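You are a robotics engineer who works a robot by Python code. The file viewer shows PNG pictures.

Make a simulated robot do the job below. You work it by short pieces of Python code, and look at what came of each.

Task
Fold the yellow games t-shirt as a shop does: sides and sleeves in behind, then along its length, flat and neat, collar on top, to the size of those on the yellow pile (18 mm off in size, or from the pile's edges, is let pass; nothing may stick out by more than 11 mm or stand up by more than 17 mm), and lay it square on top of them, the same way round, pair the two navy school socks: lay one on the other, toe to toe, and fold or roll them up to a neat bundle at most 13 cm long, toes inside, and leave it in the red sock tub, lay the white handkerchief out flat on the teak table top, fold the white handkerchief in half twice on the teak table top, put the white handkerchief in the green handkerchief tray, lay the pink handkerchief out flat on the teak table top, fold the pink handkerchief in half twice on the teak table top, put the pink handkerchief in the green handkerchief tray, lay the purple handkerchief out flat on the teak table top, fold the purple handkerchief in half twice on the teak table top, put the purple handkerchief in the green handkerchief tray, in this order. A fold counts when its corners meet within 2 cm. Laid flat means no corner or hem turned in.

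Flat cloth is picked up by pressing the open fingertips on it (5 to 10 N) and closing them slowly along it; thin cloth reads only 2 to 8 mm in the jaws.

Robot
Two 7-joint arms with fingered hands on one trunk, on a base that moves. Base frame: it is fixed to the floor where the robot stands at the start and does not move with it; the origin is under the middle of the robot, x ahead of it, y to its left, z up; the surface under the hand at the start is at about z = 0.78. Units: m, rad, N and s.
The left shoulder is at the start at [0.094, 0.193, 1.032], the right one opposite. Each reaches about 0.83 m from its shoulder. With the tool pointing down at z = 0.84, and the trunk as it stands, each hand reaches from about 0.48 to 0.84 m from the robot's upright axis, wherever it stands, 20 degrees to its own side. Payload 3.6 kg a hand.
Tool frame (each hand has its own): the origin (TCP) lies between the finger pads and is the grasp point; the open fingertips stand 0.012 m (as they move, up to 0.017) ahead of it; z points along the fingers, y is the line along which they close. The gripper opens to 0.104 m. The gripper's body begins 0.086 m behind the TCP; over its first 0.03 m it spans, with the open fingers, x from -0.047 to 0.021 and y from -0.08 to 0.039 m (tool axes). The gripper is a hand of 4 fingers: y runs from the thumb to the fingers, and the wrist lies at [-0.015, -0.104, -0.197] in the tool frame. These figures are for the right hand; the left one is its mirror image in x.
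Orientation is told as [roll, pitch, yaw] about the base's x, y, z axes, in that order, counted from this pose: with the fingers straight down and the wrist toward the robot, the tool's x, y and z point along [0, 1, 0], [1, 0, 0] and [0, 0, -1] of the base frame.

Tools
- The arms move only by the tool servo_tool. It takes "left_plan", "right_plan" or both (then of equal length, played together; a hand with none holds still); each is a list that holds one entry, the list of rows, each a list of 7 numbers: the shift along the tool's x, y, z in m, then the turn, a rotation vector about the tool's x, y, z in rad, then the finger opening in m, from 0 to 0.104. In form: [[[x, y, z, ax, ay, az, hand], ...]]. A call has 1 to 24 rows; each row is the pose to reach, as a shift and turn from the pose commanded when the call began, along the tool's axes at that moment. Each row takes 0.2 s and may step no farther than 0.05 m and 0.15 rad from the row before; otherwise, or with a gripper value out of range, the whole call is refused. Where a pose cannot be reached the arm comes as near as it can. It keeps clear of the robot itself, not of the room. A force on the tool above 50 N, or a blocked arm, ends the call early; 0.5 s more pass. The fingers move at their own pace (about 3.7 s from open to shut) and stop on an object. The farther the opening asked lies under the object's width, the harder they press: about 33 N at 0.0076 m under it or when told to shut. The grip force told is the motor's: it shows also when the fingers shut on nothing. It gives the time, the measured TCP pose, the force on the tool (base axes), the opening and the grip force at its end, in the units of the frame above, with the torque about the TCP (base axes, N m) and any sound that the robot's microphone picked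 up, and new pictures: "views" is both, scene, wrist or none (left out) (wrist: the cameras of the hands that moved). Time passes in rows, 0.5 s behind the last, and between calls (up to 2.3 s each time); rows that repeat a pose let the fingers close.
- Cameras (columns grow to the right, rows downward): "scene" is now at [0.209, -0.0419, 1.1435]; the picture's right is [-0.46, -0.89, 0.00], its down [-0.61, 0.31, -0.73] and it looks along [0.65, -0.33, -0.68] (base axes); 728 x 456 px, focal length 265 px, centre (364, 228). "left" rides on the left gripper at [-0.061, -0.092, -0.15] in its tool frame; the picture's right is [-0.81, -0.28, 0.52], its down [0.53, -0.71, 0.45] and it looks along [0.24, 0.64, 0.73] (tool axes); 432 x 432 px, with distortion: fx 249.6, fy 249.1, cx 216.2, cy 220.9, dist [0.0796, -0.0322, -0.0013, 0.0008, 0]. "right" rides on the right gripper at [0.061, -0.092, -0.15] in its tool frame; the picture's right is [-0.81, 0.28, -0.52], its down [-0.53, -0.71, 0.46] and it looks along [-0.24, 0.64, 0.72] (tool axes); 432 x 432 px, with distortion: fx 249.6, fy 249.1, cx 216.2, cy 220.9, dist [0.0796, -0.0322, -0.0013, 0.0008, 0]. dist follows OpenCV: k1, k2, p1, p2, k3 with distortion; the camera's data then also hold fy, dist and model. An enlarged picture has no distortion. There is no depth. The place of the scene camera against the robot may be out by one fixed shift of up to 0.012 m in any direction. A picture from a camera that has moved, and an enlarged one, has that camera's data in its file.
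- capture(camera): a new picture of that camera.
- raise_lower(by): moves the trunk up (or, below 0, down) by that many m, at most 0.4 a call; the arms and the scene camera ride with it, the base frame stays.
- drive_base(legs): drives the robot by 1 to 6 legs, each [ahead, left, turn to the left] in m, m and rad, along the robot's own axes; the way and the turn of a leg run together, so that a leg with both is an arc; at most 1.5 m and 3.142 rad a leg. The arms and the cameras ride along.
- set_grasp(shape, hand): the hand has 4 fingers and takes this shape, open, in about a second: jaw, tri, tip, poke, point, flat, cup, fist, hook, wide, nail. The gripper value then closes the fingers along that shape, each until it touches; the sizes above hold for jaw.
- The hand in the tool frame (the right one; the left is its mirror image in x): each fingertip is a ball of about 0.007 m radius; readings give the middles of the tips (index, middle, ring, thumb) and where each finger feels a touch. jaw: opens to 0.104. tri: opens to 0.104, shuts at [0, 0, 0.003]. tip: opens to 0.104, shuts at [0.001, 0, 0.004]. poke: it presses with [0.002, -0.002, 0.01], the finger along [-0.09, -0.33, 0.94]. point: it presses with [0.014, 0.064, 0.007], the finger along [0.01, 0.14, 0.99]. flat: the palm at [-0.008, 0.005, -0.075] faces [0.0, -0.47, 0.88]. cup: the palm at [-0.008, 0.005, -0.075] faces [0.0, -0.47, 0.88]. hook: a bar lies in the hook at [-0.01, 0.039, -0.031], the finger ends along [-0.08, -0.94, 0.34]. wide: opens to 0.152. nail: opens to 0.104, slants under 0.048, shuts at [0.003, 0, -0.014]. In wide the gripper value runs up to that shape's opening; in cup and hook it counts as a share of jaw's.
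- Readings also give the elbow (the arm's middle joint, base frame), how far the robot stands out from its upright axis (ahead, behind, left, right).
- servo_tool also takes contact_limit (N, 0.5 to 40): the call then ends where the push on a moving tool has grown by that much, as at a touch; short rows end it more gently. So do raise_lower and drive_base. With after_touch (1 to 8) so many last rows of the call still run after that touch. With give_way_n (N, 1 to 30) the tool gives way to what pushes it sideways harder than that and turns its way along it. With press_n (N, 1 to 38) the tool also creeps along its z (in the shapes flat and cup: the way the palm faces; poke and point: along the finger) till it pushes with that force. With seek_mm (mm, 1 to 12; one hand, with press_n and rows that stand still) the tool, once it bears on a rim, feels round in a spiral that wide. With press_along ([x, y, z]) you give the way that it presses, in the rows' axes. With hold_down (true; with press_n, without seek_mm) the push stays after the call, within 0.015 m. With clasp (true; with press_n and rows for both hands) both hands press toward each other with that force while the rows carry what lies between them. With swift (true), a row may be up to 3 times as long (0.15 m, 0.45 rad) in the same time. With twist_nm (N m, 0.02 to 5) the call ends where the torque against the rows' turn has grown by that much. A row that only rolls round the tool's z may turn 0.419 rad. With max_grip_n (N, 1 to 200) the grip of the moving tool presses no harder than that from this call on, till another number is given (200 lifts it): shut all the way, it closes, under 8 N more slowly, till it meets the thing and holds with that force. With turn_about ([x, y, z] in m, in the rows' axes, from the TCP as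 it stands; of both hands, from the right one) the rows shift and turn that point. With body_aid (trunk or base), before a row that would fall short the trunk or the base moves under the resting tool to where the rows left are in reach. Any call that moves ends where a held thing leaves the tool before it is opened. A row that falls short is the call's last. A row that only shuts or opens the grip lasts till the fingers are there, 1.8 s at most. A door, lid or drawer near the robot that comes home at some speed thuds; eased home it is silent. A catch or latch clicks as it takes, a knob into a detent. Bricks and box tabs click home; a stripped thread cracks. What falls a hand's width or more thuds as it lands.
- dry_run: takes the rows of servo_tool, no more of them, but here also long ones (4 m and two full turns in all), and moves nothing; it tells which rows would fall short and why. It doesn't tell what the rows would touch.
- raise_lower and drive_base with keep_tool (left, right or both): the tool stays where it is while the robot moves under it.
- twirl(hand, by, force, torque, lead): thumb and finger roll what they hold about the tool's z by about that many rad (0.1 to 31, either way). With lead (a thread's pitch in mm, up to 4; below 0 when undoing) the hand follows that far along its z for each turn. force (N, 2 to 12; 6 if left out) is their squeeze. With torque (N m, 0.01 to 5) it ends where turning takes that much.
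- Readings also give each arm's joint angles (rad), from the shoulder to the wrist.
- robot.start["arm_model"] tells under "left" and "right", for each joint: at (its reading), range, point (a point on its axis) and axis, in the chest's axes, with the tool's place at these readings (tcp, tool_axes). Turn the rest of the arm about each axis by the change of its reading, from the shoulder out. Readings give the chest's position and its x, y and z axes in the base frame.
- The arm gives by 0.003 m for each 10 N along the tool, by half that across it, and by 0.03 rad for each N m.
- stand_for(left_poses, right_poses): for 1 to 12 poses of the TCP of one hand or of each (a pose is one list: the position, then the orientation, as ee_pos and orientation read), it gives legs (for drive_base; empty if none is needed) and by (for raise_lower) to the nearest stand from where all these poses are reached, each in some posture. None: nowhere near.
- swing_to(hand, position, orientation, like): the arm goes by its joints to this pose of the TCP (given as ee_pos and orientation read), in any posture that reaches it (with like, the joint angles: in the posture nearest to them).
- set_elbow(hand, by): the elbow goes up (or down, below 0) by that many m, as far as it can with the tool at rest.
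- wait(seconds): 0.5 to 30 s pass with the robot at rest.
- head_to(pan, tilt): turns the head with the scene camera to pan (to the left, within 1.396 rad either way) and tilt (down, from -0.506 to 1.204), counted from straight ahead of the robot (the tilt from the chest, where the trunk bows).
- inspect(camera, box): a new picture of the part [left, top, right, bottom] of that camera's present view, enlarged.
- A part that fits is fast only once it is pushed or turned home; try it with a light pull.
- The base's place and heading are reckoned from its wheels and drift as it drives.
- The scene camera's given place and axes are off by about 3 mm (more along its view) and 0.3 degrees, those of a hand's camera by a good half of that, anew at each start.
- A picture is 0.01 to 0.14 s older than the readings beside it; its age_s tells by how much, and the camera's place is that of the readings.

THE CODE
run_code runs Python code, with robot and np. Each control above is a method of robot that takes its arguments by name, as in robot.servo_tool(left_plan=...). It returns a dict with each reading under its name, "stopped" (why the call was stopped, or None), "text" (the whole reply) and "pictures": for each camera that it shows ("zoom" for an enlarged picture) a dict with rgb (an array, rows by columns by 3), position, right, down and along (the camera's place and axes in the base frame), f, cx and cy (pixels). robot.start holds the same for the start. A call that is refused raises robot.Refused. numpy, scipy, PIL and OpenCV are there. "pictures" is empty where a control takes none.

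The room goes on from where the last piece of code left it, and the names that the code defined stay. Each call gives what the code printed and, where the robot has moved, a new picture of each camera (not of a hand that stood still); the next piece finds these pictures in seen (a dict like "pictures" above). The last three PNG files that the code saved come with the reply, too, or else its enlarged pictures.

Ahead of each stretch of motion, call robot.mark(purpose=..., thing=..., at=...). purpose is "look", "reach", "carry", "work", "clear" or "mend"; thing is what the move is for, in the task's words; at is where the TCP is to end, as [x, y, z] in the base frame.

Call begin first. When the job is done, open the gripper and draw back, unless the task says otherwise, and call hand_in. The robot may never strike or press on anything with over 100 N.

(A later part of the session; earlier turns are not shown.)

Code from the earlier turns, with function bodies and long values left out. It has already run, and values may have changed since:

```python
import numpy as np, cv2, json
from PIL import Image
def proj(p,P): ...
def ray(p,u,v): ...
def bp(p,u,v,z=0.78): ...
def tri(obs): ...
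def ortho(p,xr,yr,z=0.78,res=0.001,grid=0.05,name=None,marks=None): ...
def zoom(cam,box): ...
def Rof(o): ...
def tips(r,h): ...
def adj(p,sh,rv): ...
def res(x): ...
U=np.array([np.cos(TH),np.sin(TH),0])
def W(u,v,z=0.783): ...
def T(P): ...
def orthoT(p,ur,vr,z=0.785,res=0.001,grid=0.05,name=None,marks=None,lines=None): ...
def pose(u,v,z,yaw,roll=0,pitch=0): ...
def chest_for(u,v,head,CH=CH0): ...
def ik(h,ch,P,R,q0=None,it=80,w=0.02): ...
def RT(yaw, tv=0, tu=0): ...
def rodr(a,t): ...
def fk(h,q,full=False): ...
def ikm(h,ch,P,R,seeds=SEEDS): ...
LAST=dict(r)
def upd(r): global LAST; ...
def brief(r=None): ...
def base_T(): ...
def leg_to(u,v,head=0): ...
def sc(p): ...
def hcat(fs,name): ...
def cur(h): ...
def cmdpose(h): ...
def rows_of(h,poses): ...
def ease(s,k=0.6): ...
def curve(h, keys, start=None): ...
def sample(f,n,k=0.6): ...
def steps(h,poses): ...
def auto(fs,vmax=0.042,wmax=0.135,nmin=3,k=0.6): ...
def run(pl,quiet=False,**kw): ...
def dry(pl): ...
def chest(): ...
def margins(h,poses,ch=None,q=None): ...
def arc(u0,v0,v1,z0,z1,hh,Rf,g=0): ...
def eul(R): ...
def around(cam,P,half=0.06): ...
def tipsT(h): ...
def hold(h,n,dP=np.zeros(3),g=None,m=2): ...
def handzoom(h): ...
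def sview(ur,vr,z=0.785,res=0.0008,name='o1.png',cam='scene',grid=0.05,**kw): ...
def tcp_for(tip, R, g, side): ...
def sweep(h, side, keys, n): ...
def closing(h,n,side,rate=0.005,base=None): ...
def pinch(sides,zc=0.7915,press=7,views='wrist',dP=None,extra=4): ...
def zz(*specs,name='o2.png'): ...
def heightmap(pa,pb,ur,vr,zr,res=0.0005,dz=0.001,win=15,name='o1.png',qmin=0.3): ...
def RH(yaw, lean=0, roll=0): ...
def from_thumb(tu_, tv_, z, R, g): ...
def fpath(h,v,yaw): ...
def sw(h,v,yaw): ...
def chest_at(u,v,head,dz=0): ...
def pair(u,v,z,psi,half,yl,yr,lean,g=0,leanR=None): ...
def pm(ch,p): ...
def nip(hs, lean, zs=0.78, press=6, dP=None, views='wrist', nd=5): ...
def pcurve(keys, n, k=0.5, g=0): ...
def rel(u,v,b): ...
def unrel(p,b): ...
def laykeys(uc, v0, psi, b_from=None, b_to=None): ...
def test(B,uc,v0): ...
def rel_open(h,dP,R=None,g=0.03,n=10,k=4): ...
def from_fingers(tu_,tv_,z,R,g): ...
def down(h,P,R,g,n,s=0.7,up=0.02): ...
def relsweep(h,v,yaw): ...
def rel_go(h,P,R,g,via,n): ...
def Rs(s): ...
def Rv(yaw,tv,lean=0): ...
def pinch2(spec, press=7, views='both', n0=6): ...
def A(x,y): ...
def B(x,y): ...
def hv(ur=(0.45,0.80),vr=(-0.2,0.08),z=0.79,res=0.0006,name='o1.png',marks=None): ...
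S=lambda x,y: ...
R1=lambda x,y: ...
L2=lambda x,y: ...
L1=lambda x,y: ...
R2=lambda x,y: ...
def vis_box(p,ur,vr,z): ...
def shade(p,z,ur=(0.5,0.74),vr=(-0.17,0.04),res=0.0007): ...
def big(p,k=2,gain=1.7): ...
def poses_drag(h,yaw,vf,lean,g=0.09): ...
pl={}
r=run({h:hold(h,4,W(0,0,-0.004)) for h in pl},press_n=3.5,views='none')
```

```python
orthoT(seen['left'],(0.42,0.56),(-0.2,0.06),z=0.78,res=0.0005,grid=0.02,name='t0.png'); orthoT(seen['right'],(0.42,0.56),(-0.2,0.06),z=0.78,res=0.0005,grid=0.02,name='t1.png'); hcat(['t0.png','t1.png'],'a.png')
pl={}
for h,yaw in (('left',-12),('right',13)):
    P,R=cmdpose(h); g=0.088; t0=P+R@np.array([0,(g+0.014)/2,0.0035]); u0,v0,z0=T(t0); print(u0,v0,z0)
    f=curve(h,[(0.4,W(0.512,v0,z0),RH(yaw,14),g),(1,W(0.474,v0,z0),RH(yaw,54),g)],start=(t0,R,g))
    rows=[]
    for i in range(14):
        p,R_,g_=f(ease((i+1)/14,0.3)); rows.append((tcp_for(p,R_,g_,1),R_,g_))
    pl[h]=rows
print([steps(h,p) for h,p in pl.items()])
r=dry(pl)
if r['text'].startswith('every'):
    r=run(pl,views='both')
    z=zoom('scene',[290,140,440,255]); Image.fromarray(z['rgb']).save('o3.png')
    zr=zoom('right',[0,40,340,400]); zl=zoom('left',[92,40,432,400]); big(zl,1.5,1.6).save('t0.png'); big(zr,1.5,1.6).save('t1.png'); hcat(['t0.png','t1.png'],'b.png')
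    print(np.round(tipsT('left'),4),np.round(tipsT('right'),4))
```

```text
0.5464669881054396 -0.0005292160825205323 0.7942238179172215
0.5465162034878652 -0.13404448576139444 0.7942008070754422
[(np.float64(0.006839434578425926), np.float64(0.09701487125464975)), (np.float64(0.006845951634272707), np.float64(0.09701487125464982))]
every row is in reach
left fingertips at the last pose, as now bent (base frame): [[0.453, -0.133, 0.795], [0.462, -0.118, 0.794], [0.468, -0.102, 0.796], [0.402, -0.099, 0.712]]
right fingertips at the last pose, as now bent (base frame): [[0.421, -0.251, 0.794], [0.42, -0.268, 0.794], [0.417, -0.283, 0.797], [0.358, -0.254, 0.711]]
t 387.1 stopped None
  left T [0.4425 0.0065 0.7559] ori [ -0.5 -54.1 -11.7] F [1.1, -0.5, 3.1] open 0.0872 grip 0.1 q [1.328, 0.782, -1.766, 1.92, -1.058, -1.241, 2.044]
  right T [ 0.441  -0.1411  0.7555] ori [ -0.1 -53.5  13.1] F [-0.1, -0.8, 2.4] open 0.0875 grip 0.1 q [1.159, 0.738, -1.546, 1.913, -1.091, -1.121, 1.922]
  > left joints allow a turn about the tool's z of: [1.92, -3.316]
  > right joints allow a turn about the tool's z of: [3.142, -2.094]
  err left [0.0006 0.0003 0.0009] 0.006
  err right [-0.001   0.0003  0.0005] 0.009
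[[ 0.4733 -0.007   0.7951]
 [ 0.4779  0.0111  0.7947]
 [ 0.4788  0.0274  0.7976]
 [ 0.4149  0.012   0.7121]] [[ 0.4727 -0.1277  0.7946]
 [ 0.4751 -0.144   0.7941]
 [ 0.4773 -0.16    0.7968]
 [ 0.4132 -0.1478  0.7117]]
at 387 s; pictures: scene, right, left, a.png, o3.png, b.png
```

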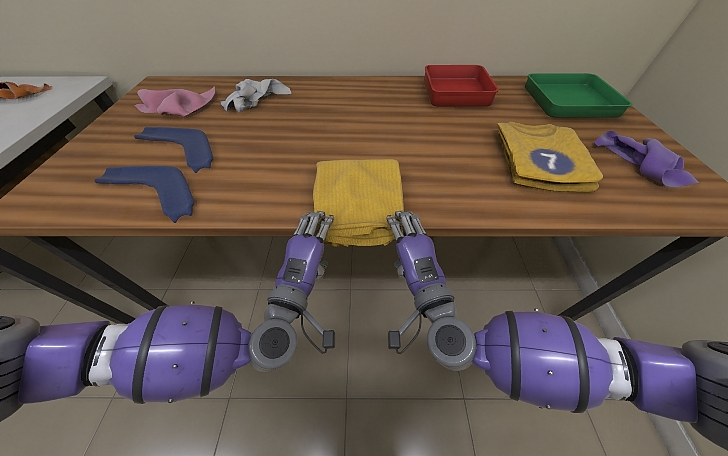

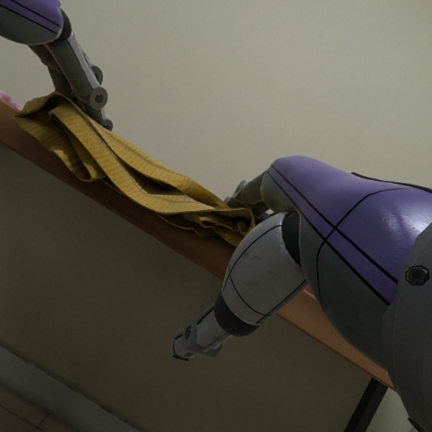

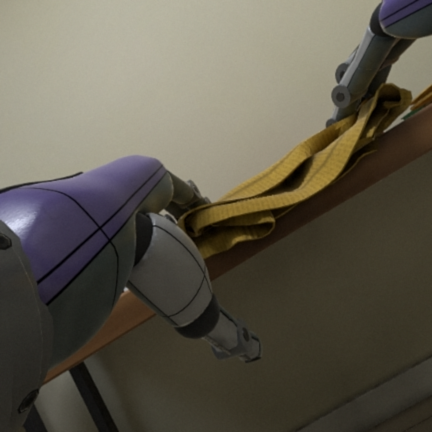

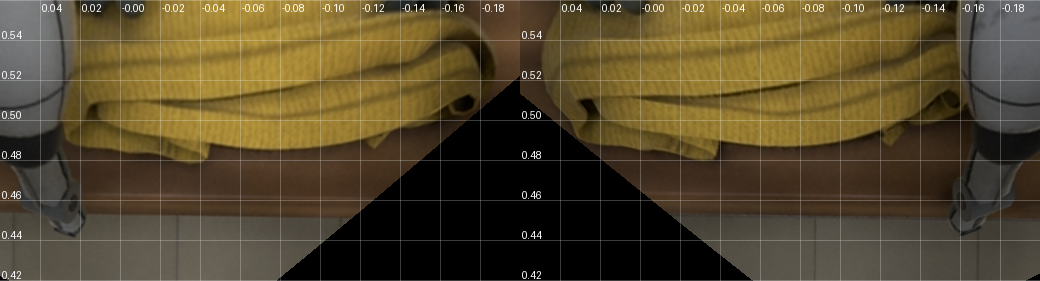

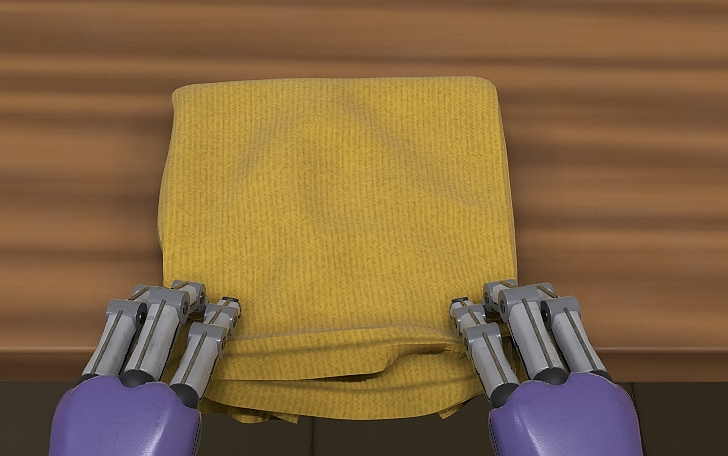

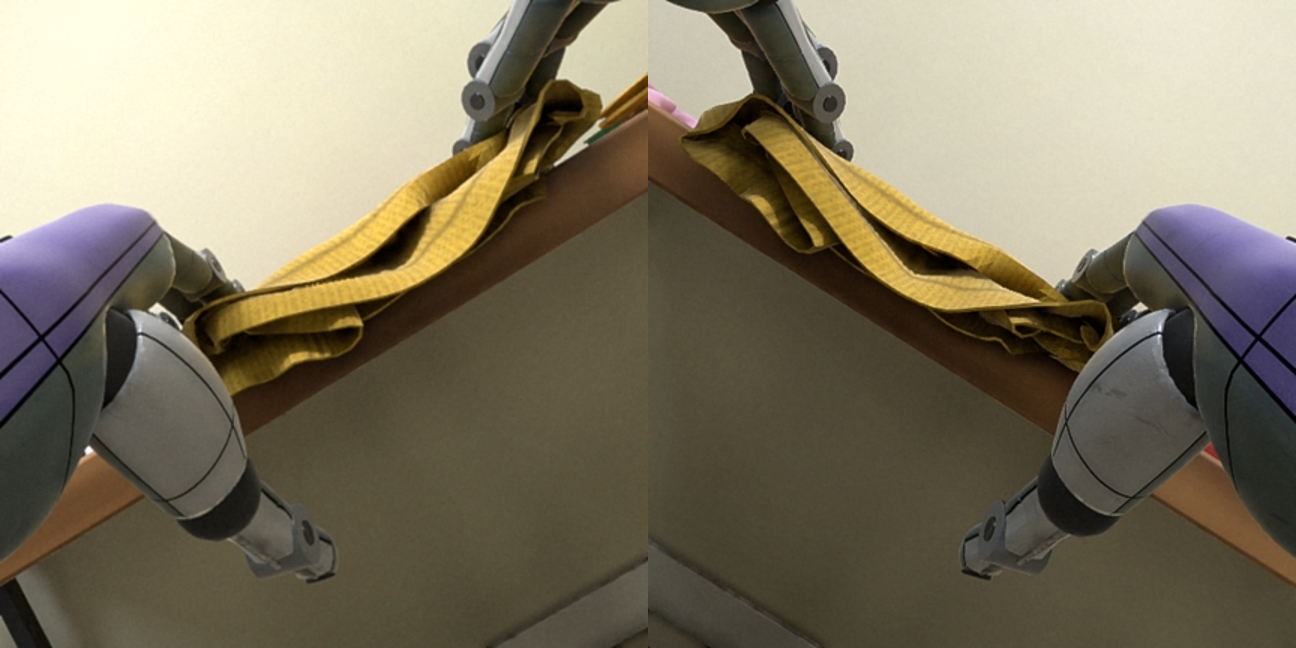

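```python
pl={}
for h,yaw in (('left',-12),('right',13)):
    P,R=cmdpose(h); g=0.088; t0=P+R@np.array([0,(g+0.014)/2,0.0035]); u0,v0,z0=T(t0); print(u0,v0,z0); z0=0.7941
    f=curve(h,[(0.5,W(0.465,v0,z0),RH(yaw,54),0.036),(0.72,W(0.459,v0,z0),RH(yaw,54),0.014),(0.85,W(0.457,v0,z0+0.001),RH(yaw,54),0.0),(1,W(0.457,v0,z0+0.001),RH(yaw,54),0.0)],start=(t0,R,g))
    rows=[]
    for i in range(22):
        p,R_,g_=f((i+1)/22); rows.append((tcp_for(p,R_,max(g_,0.010),1),R_,g_ if g_>0.0125 else 0.0))
    pl[h]=rows
robot.mark(purpose='reach',thing='yellow games t-shirt',at=list(pl['right'][-1][0]))
r=run(pl,views='both')
z=zoom('scene',[290,140,440,255]); Image.fromarray(z['rgb']).save('o3.png')
zr=zoom('right',[0,40,340,400]); zl=zoom('left',[92,40,432,400]); big(zl,1.5,1.6).save('t0.png'); big(zr,1.5,1.6).save('t1.png'); hcat(['t0.png','t1.png'],'b.png')
print(np.round(tipsT('left'),4),np.round(tipsT('right'),4))
```

```text
0.47452675107586695 -0.00010132022302945554 0.7946135723710884
0.47342889600194504 -0.13345466687612914 0.7939312879927239
t 392.0 stopped None
  left T [0.4474 0.0013 0.7897] ori [  0.3 -54.3 -12.3] F [1.0, -1.4, 5.6] open 0.009 grip 33.0 q [1.388, 0.805, -1.754, 2.018, -0.981, -1.246, 1.957]
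  right T [ 0.4476 -0.1364  0.7912] ori [ -0.1 -54.5  13. ] F [0.8, 0.7, 6.8] open 0.0 grip 32.5 q [1.206, 0.754, -1.527, 2.0, -1.018, -1.133, 1.841]
  > left joints allow a turn about the tool's z of: [1.92, -3.142]
  > right joints allow a turn about the tool's z of: [3.142, -2.094]
  err left [ 0.0001 -0.0007  0.0023] 0.006
  err right [ 0.0002 -0.0007  0.0038] 0.009
[[ 4.576e-01 -7.800e-03  7.993e-01]
 [ 4.605e-01  1.150e-02  7.986e-01]
 [ 4.593e-01  2.750e-02  7.952e-01]
 [ 4.448e-01 -6.000e-04  7.878e-01]] [[ 0.4553 -0.1273  0.7954]
 [ 0.4599 -0.1437  0.7965]
 [ 0.4543 -0.1622  0.7907]
 [ 0.4445 -0.1359  0.7827]]
at 393 s; pictures: scene, right, left, o3.png, b.png
```

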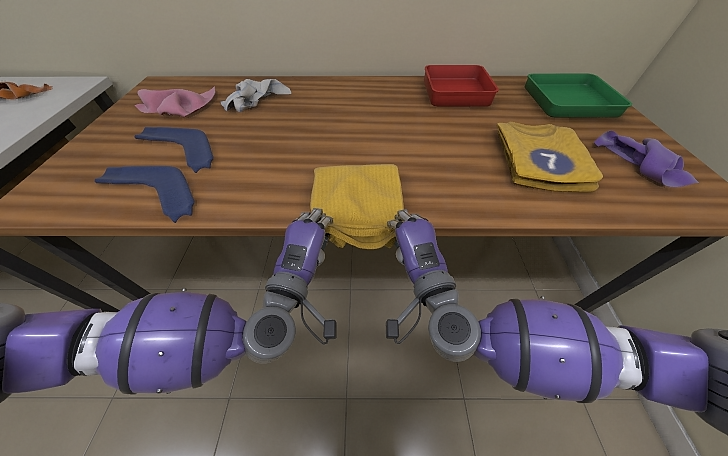

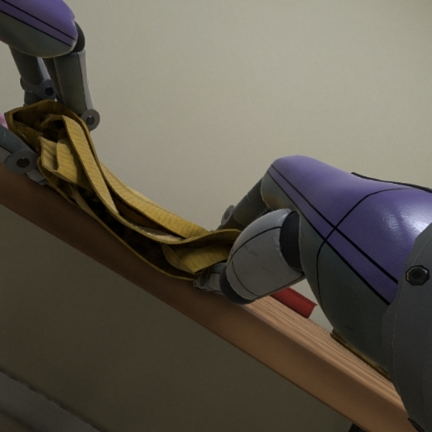

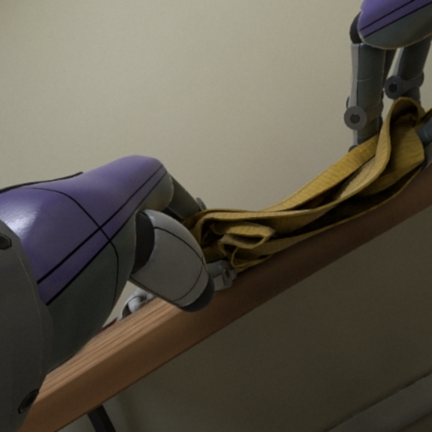

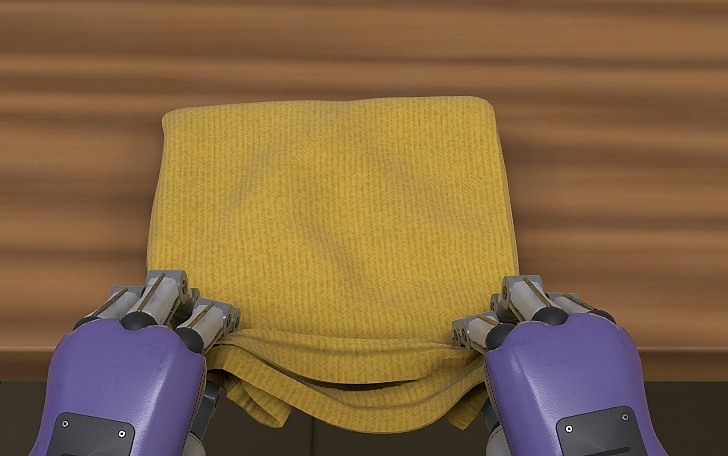

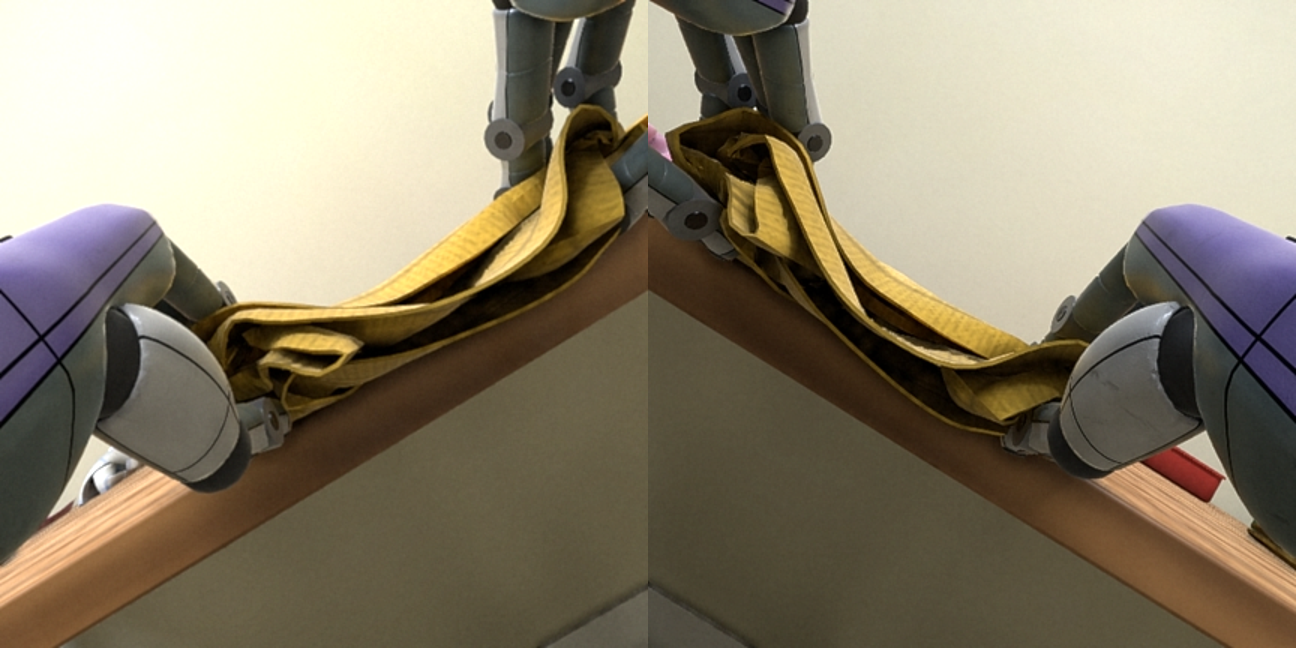

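```python
zr=zoom('right',[160,215,260,315]); zl=zoom('left',[175,205,275,305]); zr2=zoom('right',[0,95,110,205]); zl2=zoom('left',[332,90,432,200])
big(zr,1.5,3.).save('t0.png'); big(zl2,1.5,3.).save('t1.png'); hcat(['t0.png','t1.png'],'b.png')
big(zl,1.5,3.).save('t0.png'); big(zr2,1.5,3.).save('t1.png'); hcat(['t0.png','t1.png'],'c.png')
print(LAST['text'])
```

```text
time_s: 392.0
left_ee_pos: [0.4313, -0.1191, 0.7897]
left_orientation: [0.005, -0.948, -0.487]
left_contact_force: [1.0, -1.4, 5.6]
left_mean force: [1.57, -0.57, 5.26]
left_ft_torque: [-0.01, -0.16, -0.1]
left_opening: 0.009
left_gripper_force: 33.0
left_shape: jaw
left_fingertips: [[-0.0067, 0.0147, 0.004], [0.0128, 0.0134, 0.0035], [0.0281, 0.008, 0.0018], [-0.0024, -0.0028, -0.0007]]
left_joint angles: [1.388, 0.805, -1.754, 2.018, -0.981, -1.246, 1.957]
left_elbow: [0.257, 0.259, 0.941]
right_ee_pos: [0.3944, -0.2517, 0.7912]
right_orientation: [-0.002, -0.951, -0.045]
right_contact_force: [0.8, 0.7, 6.8]
right_mean force: [0.43, -0.19, 5.4]
right_ft_torque: [0.07, -0.19, -0.05]
right_opening: 0.0
right_gripper_force: 32.5
right_shape: jaw
right_fingertips: [[0.0071, 0.009, 0.0054], [-0.0099, 0.0103, 0.0054], [-0.0267, 0.0, 0.001], [0.0012, -0.0086, 0.0026]]
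right_joint angles: [1.206, 0.754, -1.527, 2.0, -1.018, -1.133, 1.841]
right_elbow: [0.024, -0.488, 0.909]
left joints allow a turn about the tool's z of: [1.92, -3.142]
right joints allow a turn about the tool's z of: [3.142, -2.094]
trunk travel left (down, up): [-0.338, 0.198]
robot x, y, heading: [-0.0936, -0.0549, -0.279]
stands out: [0.55, 0.28, 0.46, 0.45]
chest position: [-0.0322, -0.0722, 1.1167]
chest axes: [[0.8137, -0.23, -0.5339], [0.2721, 0.9623, 0.0001], [0.5137, -0.1453, 0.8455]]
head pan, tilt: [0.0, 0.902]
at 393 s; pictures: b.png, c.png
```

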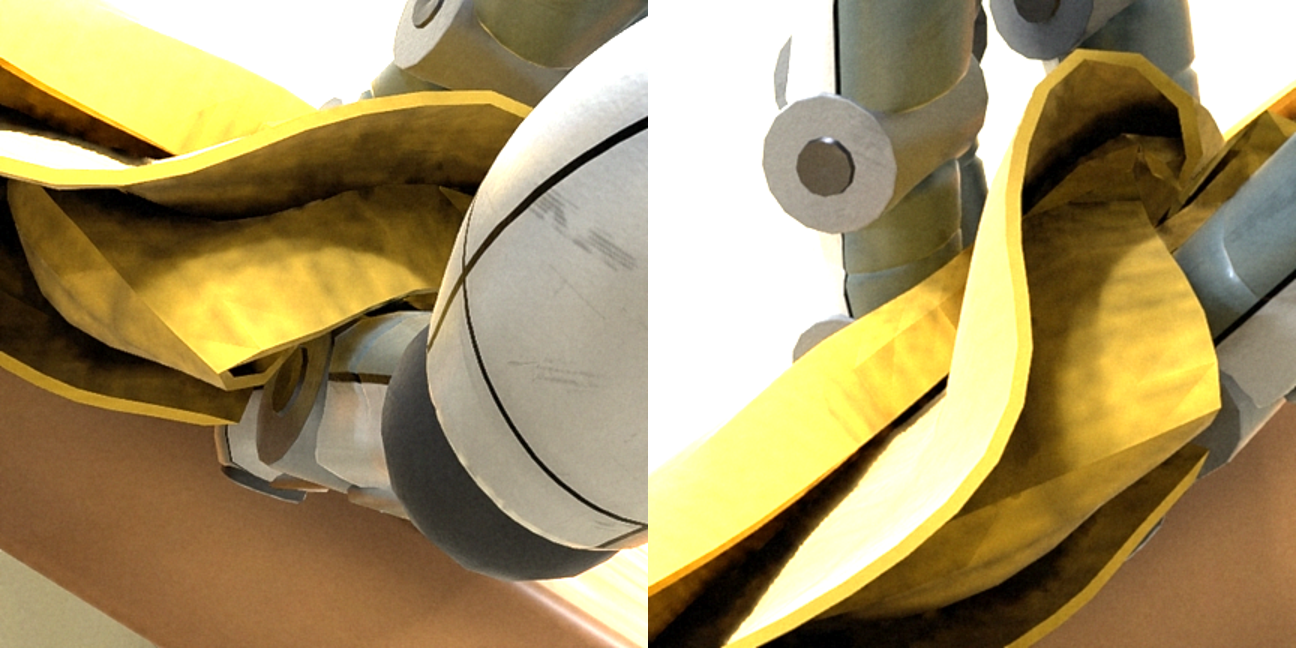

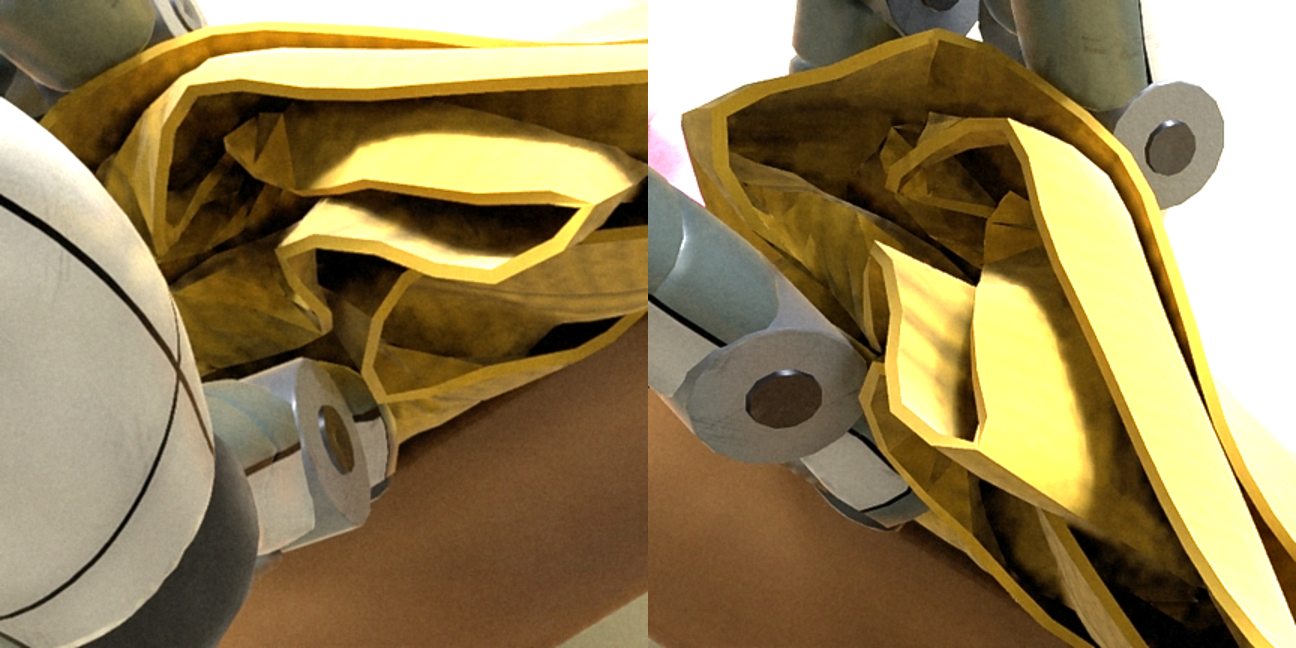

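```python
vm=-0.0675; hf=0.0695
ks=[(0.22,pair(0.462,vm,0.855,0,hf,-12.5,13,42)),(0.5,pair(0.52,vm,0.93,0,hf,-14,14,26)),(0.76,pair(0.595,vm,0.975,0,hf,-15,15,12)),(1,pair(0.61,vm,1.045,0,hf,-16,16,6))]
pl=pcurve(ks,15,0.4)
print([steps(h,p) for h,p in pl.items()])
r=dry(pl)
if r['text'].startswith('every'):
    robot.mark(purpose='carry',thing='yellow games t-shirt',at=list(W(0.74,-0.60,0.85)))
    r=run(pl,views='both')
    z=zoom('scene',[270,20,460,200]); Image.fromarray(z['rgb']).save('o3.png')
    zz(('right',[0,0,432,432]),('left',[0,0,432,432]))
```

```text
[(np.float64(0.030661787001441423), np.float64(0.0810332762423281)), (np.float64(0.030661787001441416), np.float64(0.08083819497584283))]
every row is in reach
left fingertips at the last pose, as now bent (base frame): [[0.6, -0.176, 1.038], [0.608, -0.162, 1.038], [0.61, -0.143, 1.042], [0.586, -0.164, 1.041]]
right fingertips at the last pose, as now bent (base frame): [[0.562, -0.289, 1.036], [0.562, -0.306, 1.036], [0.553, -0.323, 1.04], [0.545, -0.295, 1.037]]
t 396.5 stopped None
  left T [0.6118 0.0019 1.0411] ori [  0.   -5.2 -15.9] F [0.1, -0.8, -0.4] open 0.0046 grip 33.0 q [2.32, 0.503, -1.471, 1.312, 1.285, -1.166, 0.597]
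  right T [ 0.6115 -0.1367  1.0411] ori [ 0.2 -5.5 16.1] F [-0.6, 0.3, -0.2] open 0.0 grip 32.8 q [2.18, 0.419, -1.232, 1.292, 1.115, -1.295, 0.571]
  > left joints allow a turn about the tool's z of: [1.047, -1.571]
  > right joints allow a turn about the tool's z of: [1.396, -1.047]
  err left [ 0.0018 -0.0001 -0.0039] 0.014
  err right [ 0.0015  0.0003 -0.0039] 0.01
at 397 s; pictures: scene, right, left, o3.png, o2.png
```

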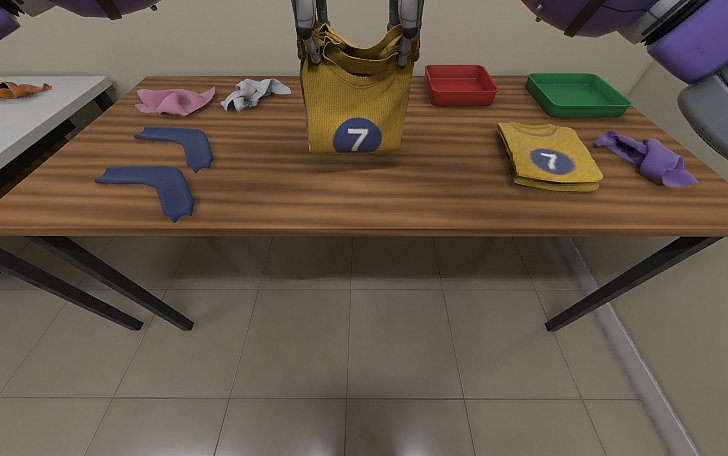

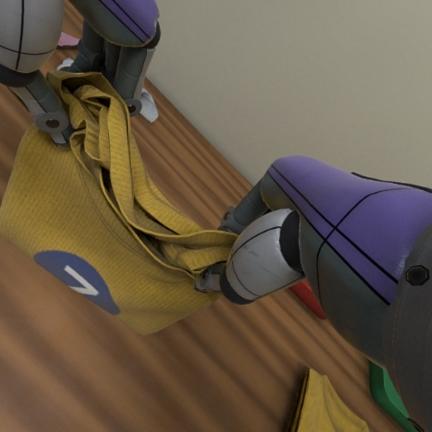

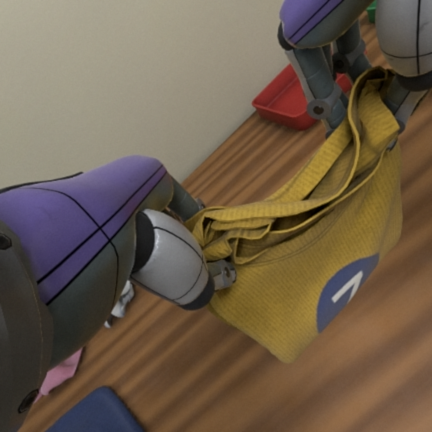

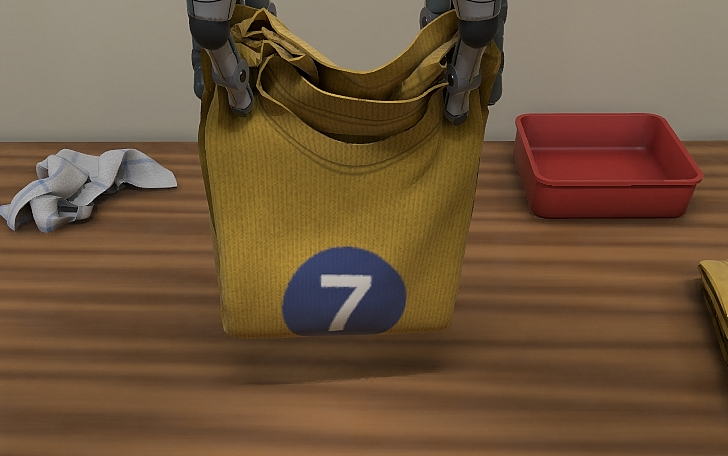

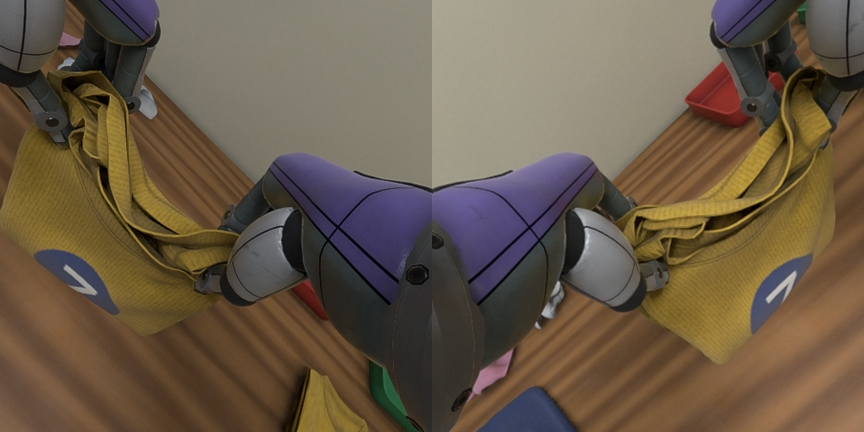

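```python
zs=sc(zoom('scene',[285,20,435,170])); zr=zoom('right',[0,100,260,360]); zl=zoom('left',[172,110,432,370])
big(zs,2,1.5).crop((250,0,1200,912)).save('a.png'); big(zl,1.6,1.6).save('t0.png'); big(zr,1.6,1.6).save('t1.png'); hcat(['t0.png','t1.png'],'b.png')
```

```text
at 397 s; pictures: a.png, b.png
```

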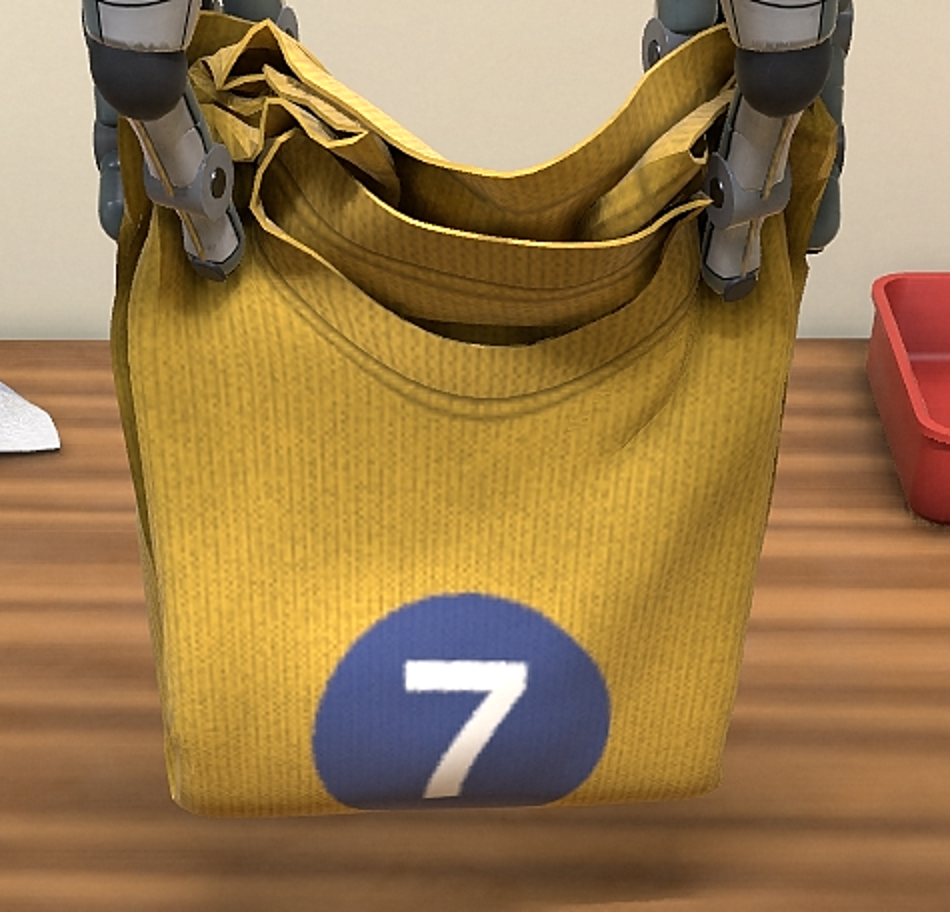

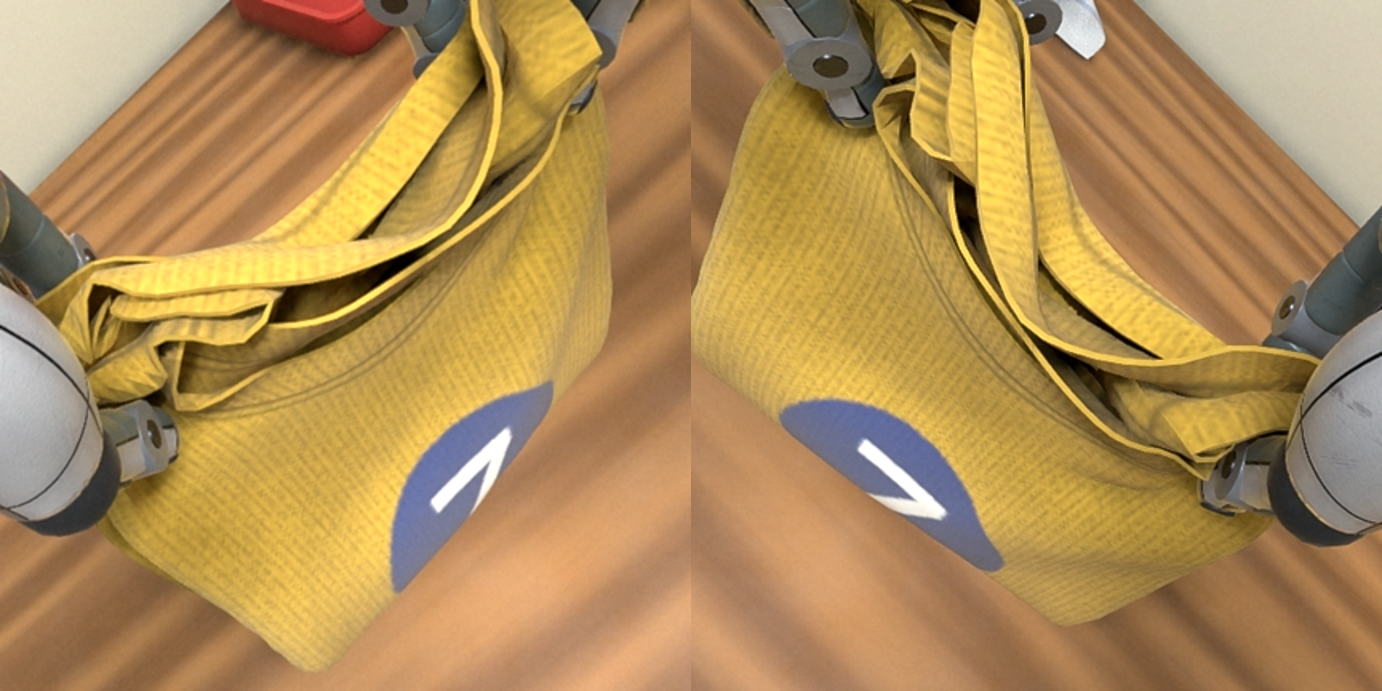

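```python
S=lambda x,y:(zs,(x+250)/2,y/2); L1=lambda x,y:(zl,x/1.6,y/1.6); R1=lambda x,y:(zr,(x-691)/1.6,y/1.6)
for n,obs in dict(s7l=[S(405,662),L1(432,502),R1(864,440)],s7r=[S(527,662),L1(509,428),R1(946,512)],bl=[S(180,808),L1(315,672)],br=[S(717,792),L1(606,350),R1(1062,626)],ltip=[S(253,203),L1(178,408),R1(876,103)],rtip=[S(708,202),L1(598,65),R1(1203,473)]).items():
    X,e=tri(obs); print(n,np.round(T(X),4),np.round(e,4))
def onplane(o,u):
    d=ray(*o); p=o[0]['position']; t=(u-p@U)/(d@U); return np.round(T(p+t*d),4)
for n,o in dict(top=S(465,592),bot=S(450,810),neck=S(490,346),pl=S(313,735),pr=S(610,720)).items(): print(n,onplane(o,0.585))
```

```text
s7l [ 0.5889 -0.0469  0.9311] [0.0013 0.0008 0.0009]
s7r [ 0.5903 -0.0845  0.9297] [0.0021 0.0014 0.0012]
bl [0.5923 0.0329 0.8745] [0.0008 0.0008]
br [ 0.6126 -0.1515  0.8644] [0.004  0.0027 0.0029]
ltip [ 0.5965 -0.0142  1.0558] [0.0007 0.0014 0.001 ]
rtip [ 0.582  -0.1285  1.0598] [0.0021 0.0013 0.0015]
top [ 0.585  -0.0676  0.9563]
bot [ 0.585  -0.0609  0.8783]
neck [ 0.585  -0.0757  1.0258]
pl [ 0.585  -0.0172  0.9075]
pr [ 0.585  -0.1135  0.9124]
at 397 s; pictures: none, as the robot has not moved
```

```python
def RHr(yaw,lean,roll): return RH(yaw,lean,roll)
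def pairR(u,v,z,psi,half,yl,yr,lean,roll=0,g=0):
    n=np.array([-np.sin(np.radians(psi)),np.cos(np.radians(psi))])
    return {'left':(W(u+n[0]*half,v+n[1]*half,z),RH(psi+yl,lean,roll),g),'right':(W(u-n[0]*half,v-n[1]*half,z),RH(psi+yr,lean,-roll),g)}
def camgap(k): 
    a=k['left'][0]+k['left'][1]@np.array([-0.061,-0.092,-0.15]); b=k['right'][0]+k['right'][1]@np.array([0.061,-0.092,-0.15]); return round(float(T(a)[1]-T(b)[1]),3)
for roll in (0,10,-10): print(roll,camgap(pairR(0.7,0,0.85,0,0.0695,-10,10,-35,roll)))
print('touch case',camgap(pairR(0.55,0,0.83,0,0.0657,-9,17,-36,0)),'now',camgap(pairR(0.55,0,0.83,0,0.0695,-16,16,6,0)))
for d0 in (0.52,0.55,0.58):
    ks=[pairR(d0,0,1.0,0,0.0695,-16,16,6),pairR(d0+0.09,0,0.975,0,0.0695,-14,14,-8,-3),pairR(d0+0.155,0,0.91,0,0.0695,-12,12,-22,-7),pairR(d0+0.18,0,0.85,0,0.0695,-10,10,-35,-10),pairR(d0+0.22,0,0.85,0,0.0695,-10,10,-35,-10)]
    print(d0,[margins(h,[k[h] for k in ks],ch=chest_at(0,0,0)) for h in('left','right')])
k=pair(-0.075+0.54,-0.0675,1.035,0,0.0695,-16,16,6); r=dry(pcurve([(1,k)],6))
```

```text
0 0.015
10 -0.032
-10 0.067
touch case 0.007 now 0.081
0.52 [[0.38, 0.63, 0.58, -0.06, -0.103], [0.38, 0.59, 0.59, -0.06, -0.103]]
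0.55 [[0.5, 0.65, -0.013, -0.092, -0.135], [0.5, 0.62, -0.013, -0.093, -0.137]]
0.58 [[0.62, 0.67, -0.047, -0.127, -0.171], [0.62, 0.64, -0.048, -0.129, -0.173]]
every row is in reach
left fingertips at the last pose, as now bent (base frame): [[0.458, -0.136, 1.032], [0.465, -0.117, 1.032], [0.466, -0.102, 1.036], [0.444, -0.123, 1.035]]
right fingertips at the last pose, as now bent (base frame): [[0.419, -0.25, 1.031], [0.42, -0.268, 1.03], [0.412, -0.284, 1.034], [0.403, -0.256, 1.03]]
at 397 s; pictures: scene
```

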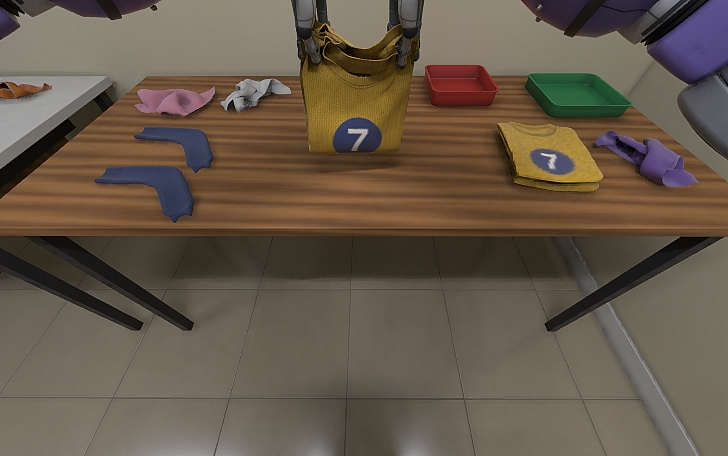

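```python
ub,vb,hb=base_T()
k=pairR(ub+0.505,vb-0.002,1.035,0,0.0695,-16,16,2,-2); pl=pcurve([(1,k)],8,0.7); r=dry(pl)
if r['text'].startswith('every'):
    run(pl,quiet=True)
    r=upd(robot.drive_base(legs=[leg_to(0.052,-0.452,-6.5)])); brief(r); print(base_T())
    zz(('right',[0,0,432,432]),('left',[0,0,432,432]))
```

```text
every row is in reach
left fingertips at the last pose, as now bent (base frame): [[0.42, -0.138, 1.031], [0.427, -0.119, 1.031], [0.428, -0.104, 1.034], [0.406, -0.126, 1.035]]
right fingertips at the last pose, as now bent (base frame): [[0.381, -0.252, 1.03], [0.382, -0.27, 1.029], [0.374, -0.286, 1.033], [0.365, -0.258, 1.031]]
t 403.5 stopped None
  left T [ 0.5607 -0.4279  1.0344] ori [ -2.1  -2.  -22.2] F [0.0, -0.7, -0.3] open 0.0043 grip 32.1 q [2.393, 0.777, -1.457, 2.091, 1.299, -1.372, 1.098]
  right T [ 0.5453 -0.5659  1.0347] ori [ 1.7 -1.8  9.6] F [-0.5, 0.5, 0.0] open 0.0 grip 33.5 q [2.157, 0.73, -1.176, 2.087, 1.211, -1.559, 1.03]
(np.float64(0.050040883723691795), np.float64(-0.44212994691171054), np.float64(-6.344283553510531))
at 404 s; pictures: scene, right, left, o2.png
```

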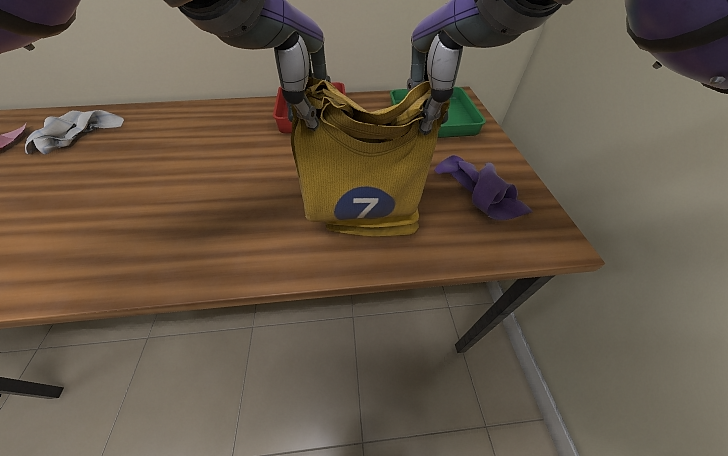

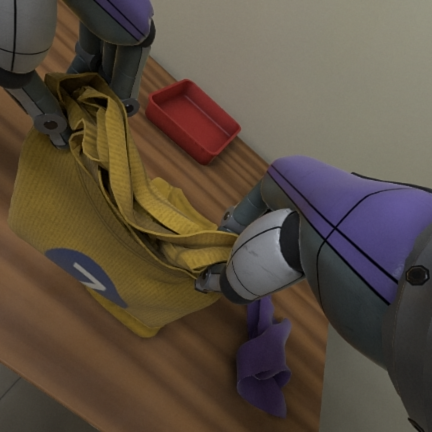

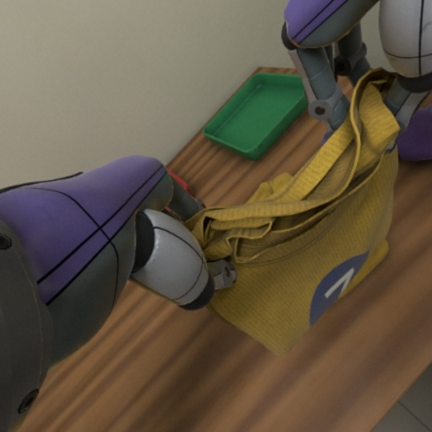

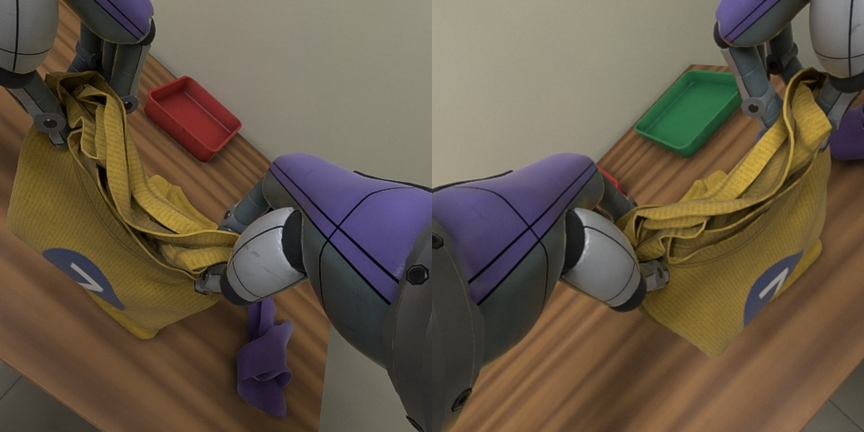

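```python
zs=sc(zoom('scene',[295,170,435,245])); big(zs,1.8,1.6).save('a.png')
zr=zoom('right',[0,160,230,360]); zl=zoom('left',[220,160,420,360]); big(zl,1.6,1.8).save('t0.png'); big(zr,1.6,1.8).save('t1.png'); hcat(['t0.png','t1.png'],'b.png')
hv((0.44,0.86),(-0.68,-0.36),z=0.80,res=0.0007)
```

```text
at 404 s; pictures: a.png, b.png, o1.png
```

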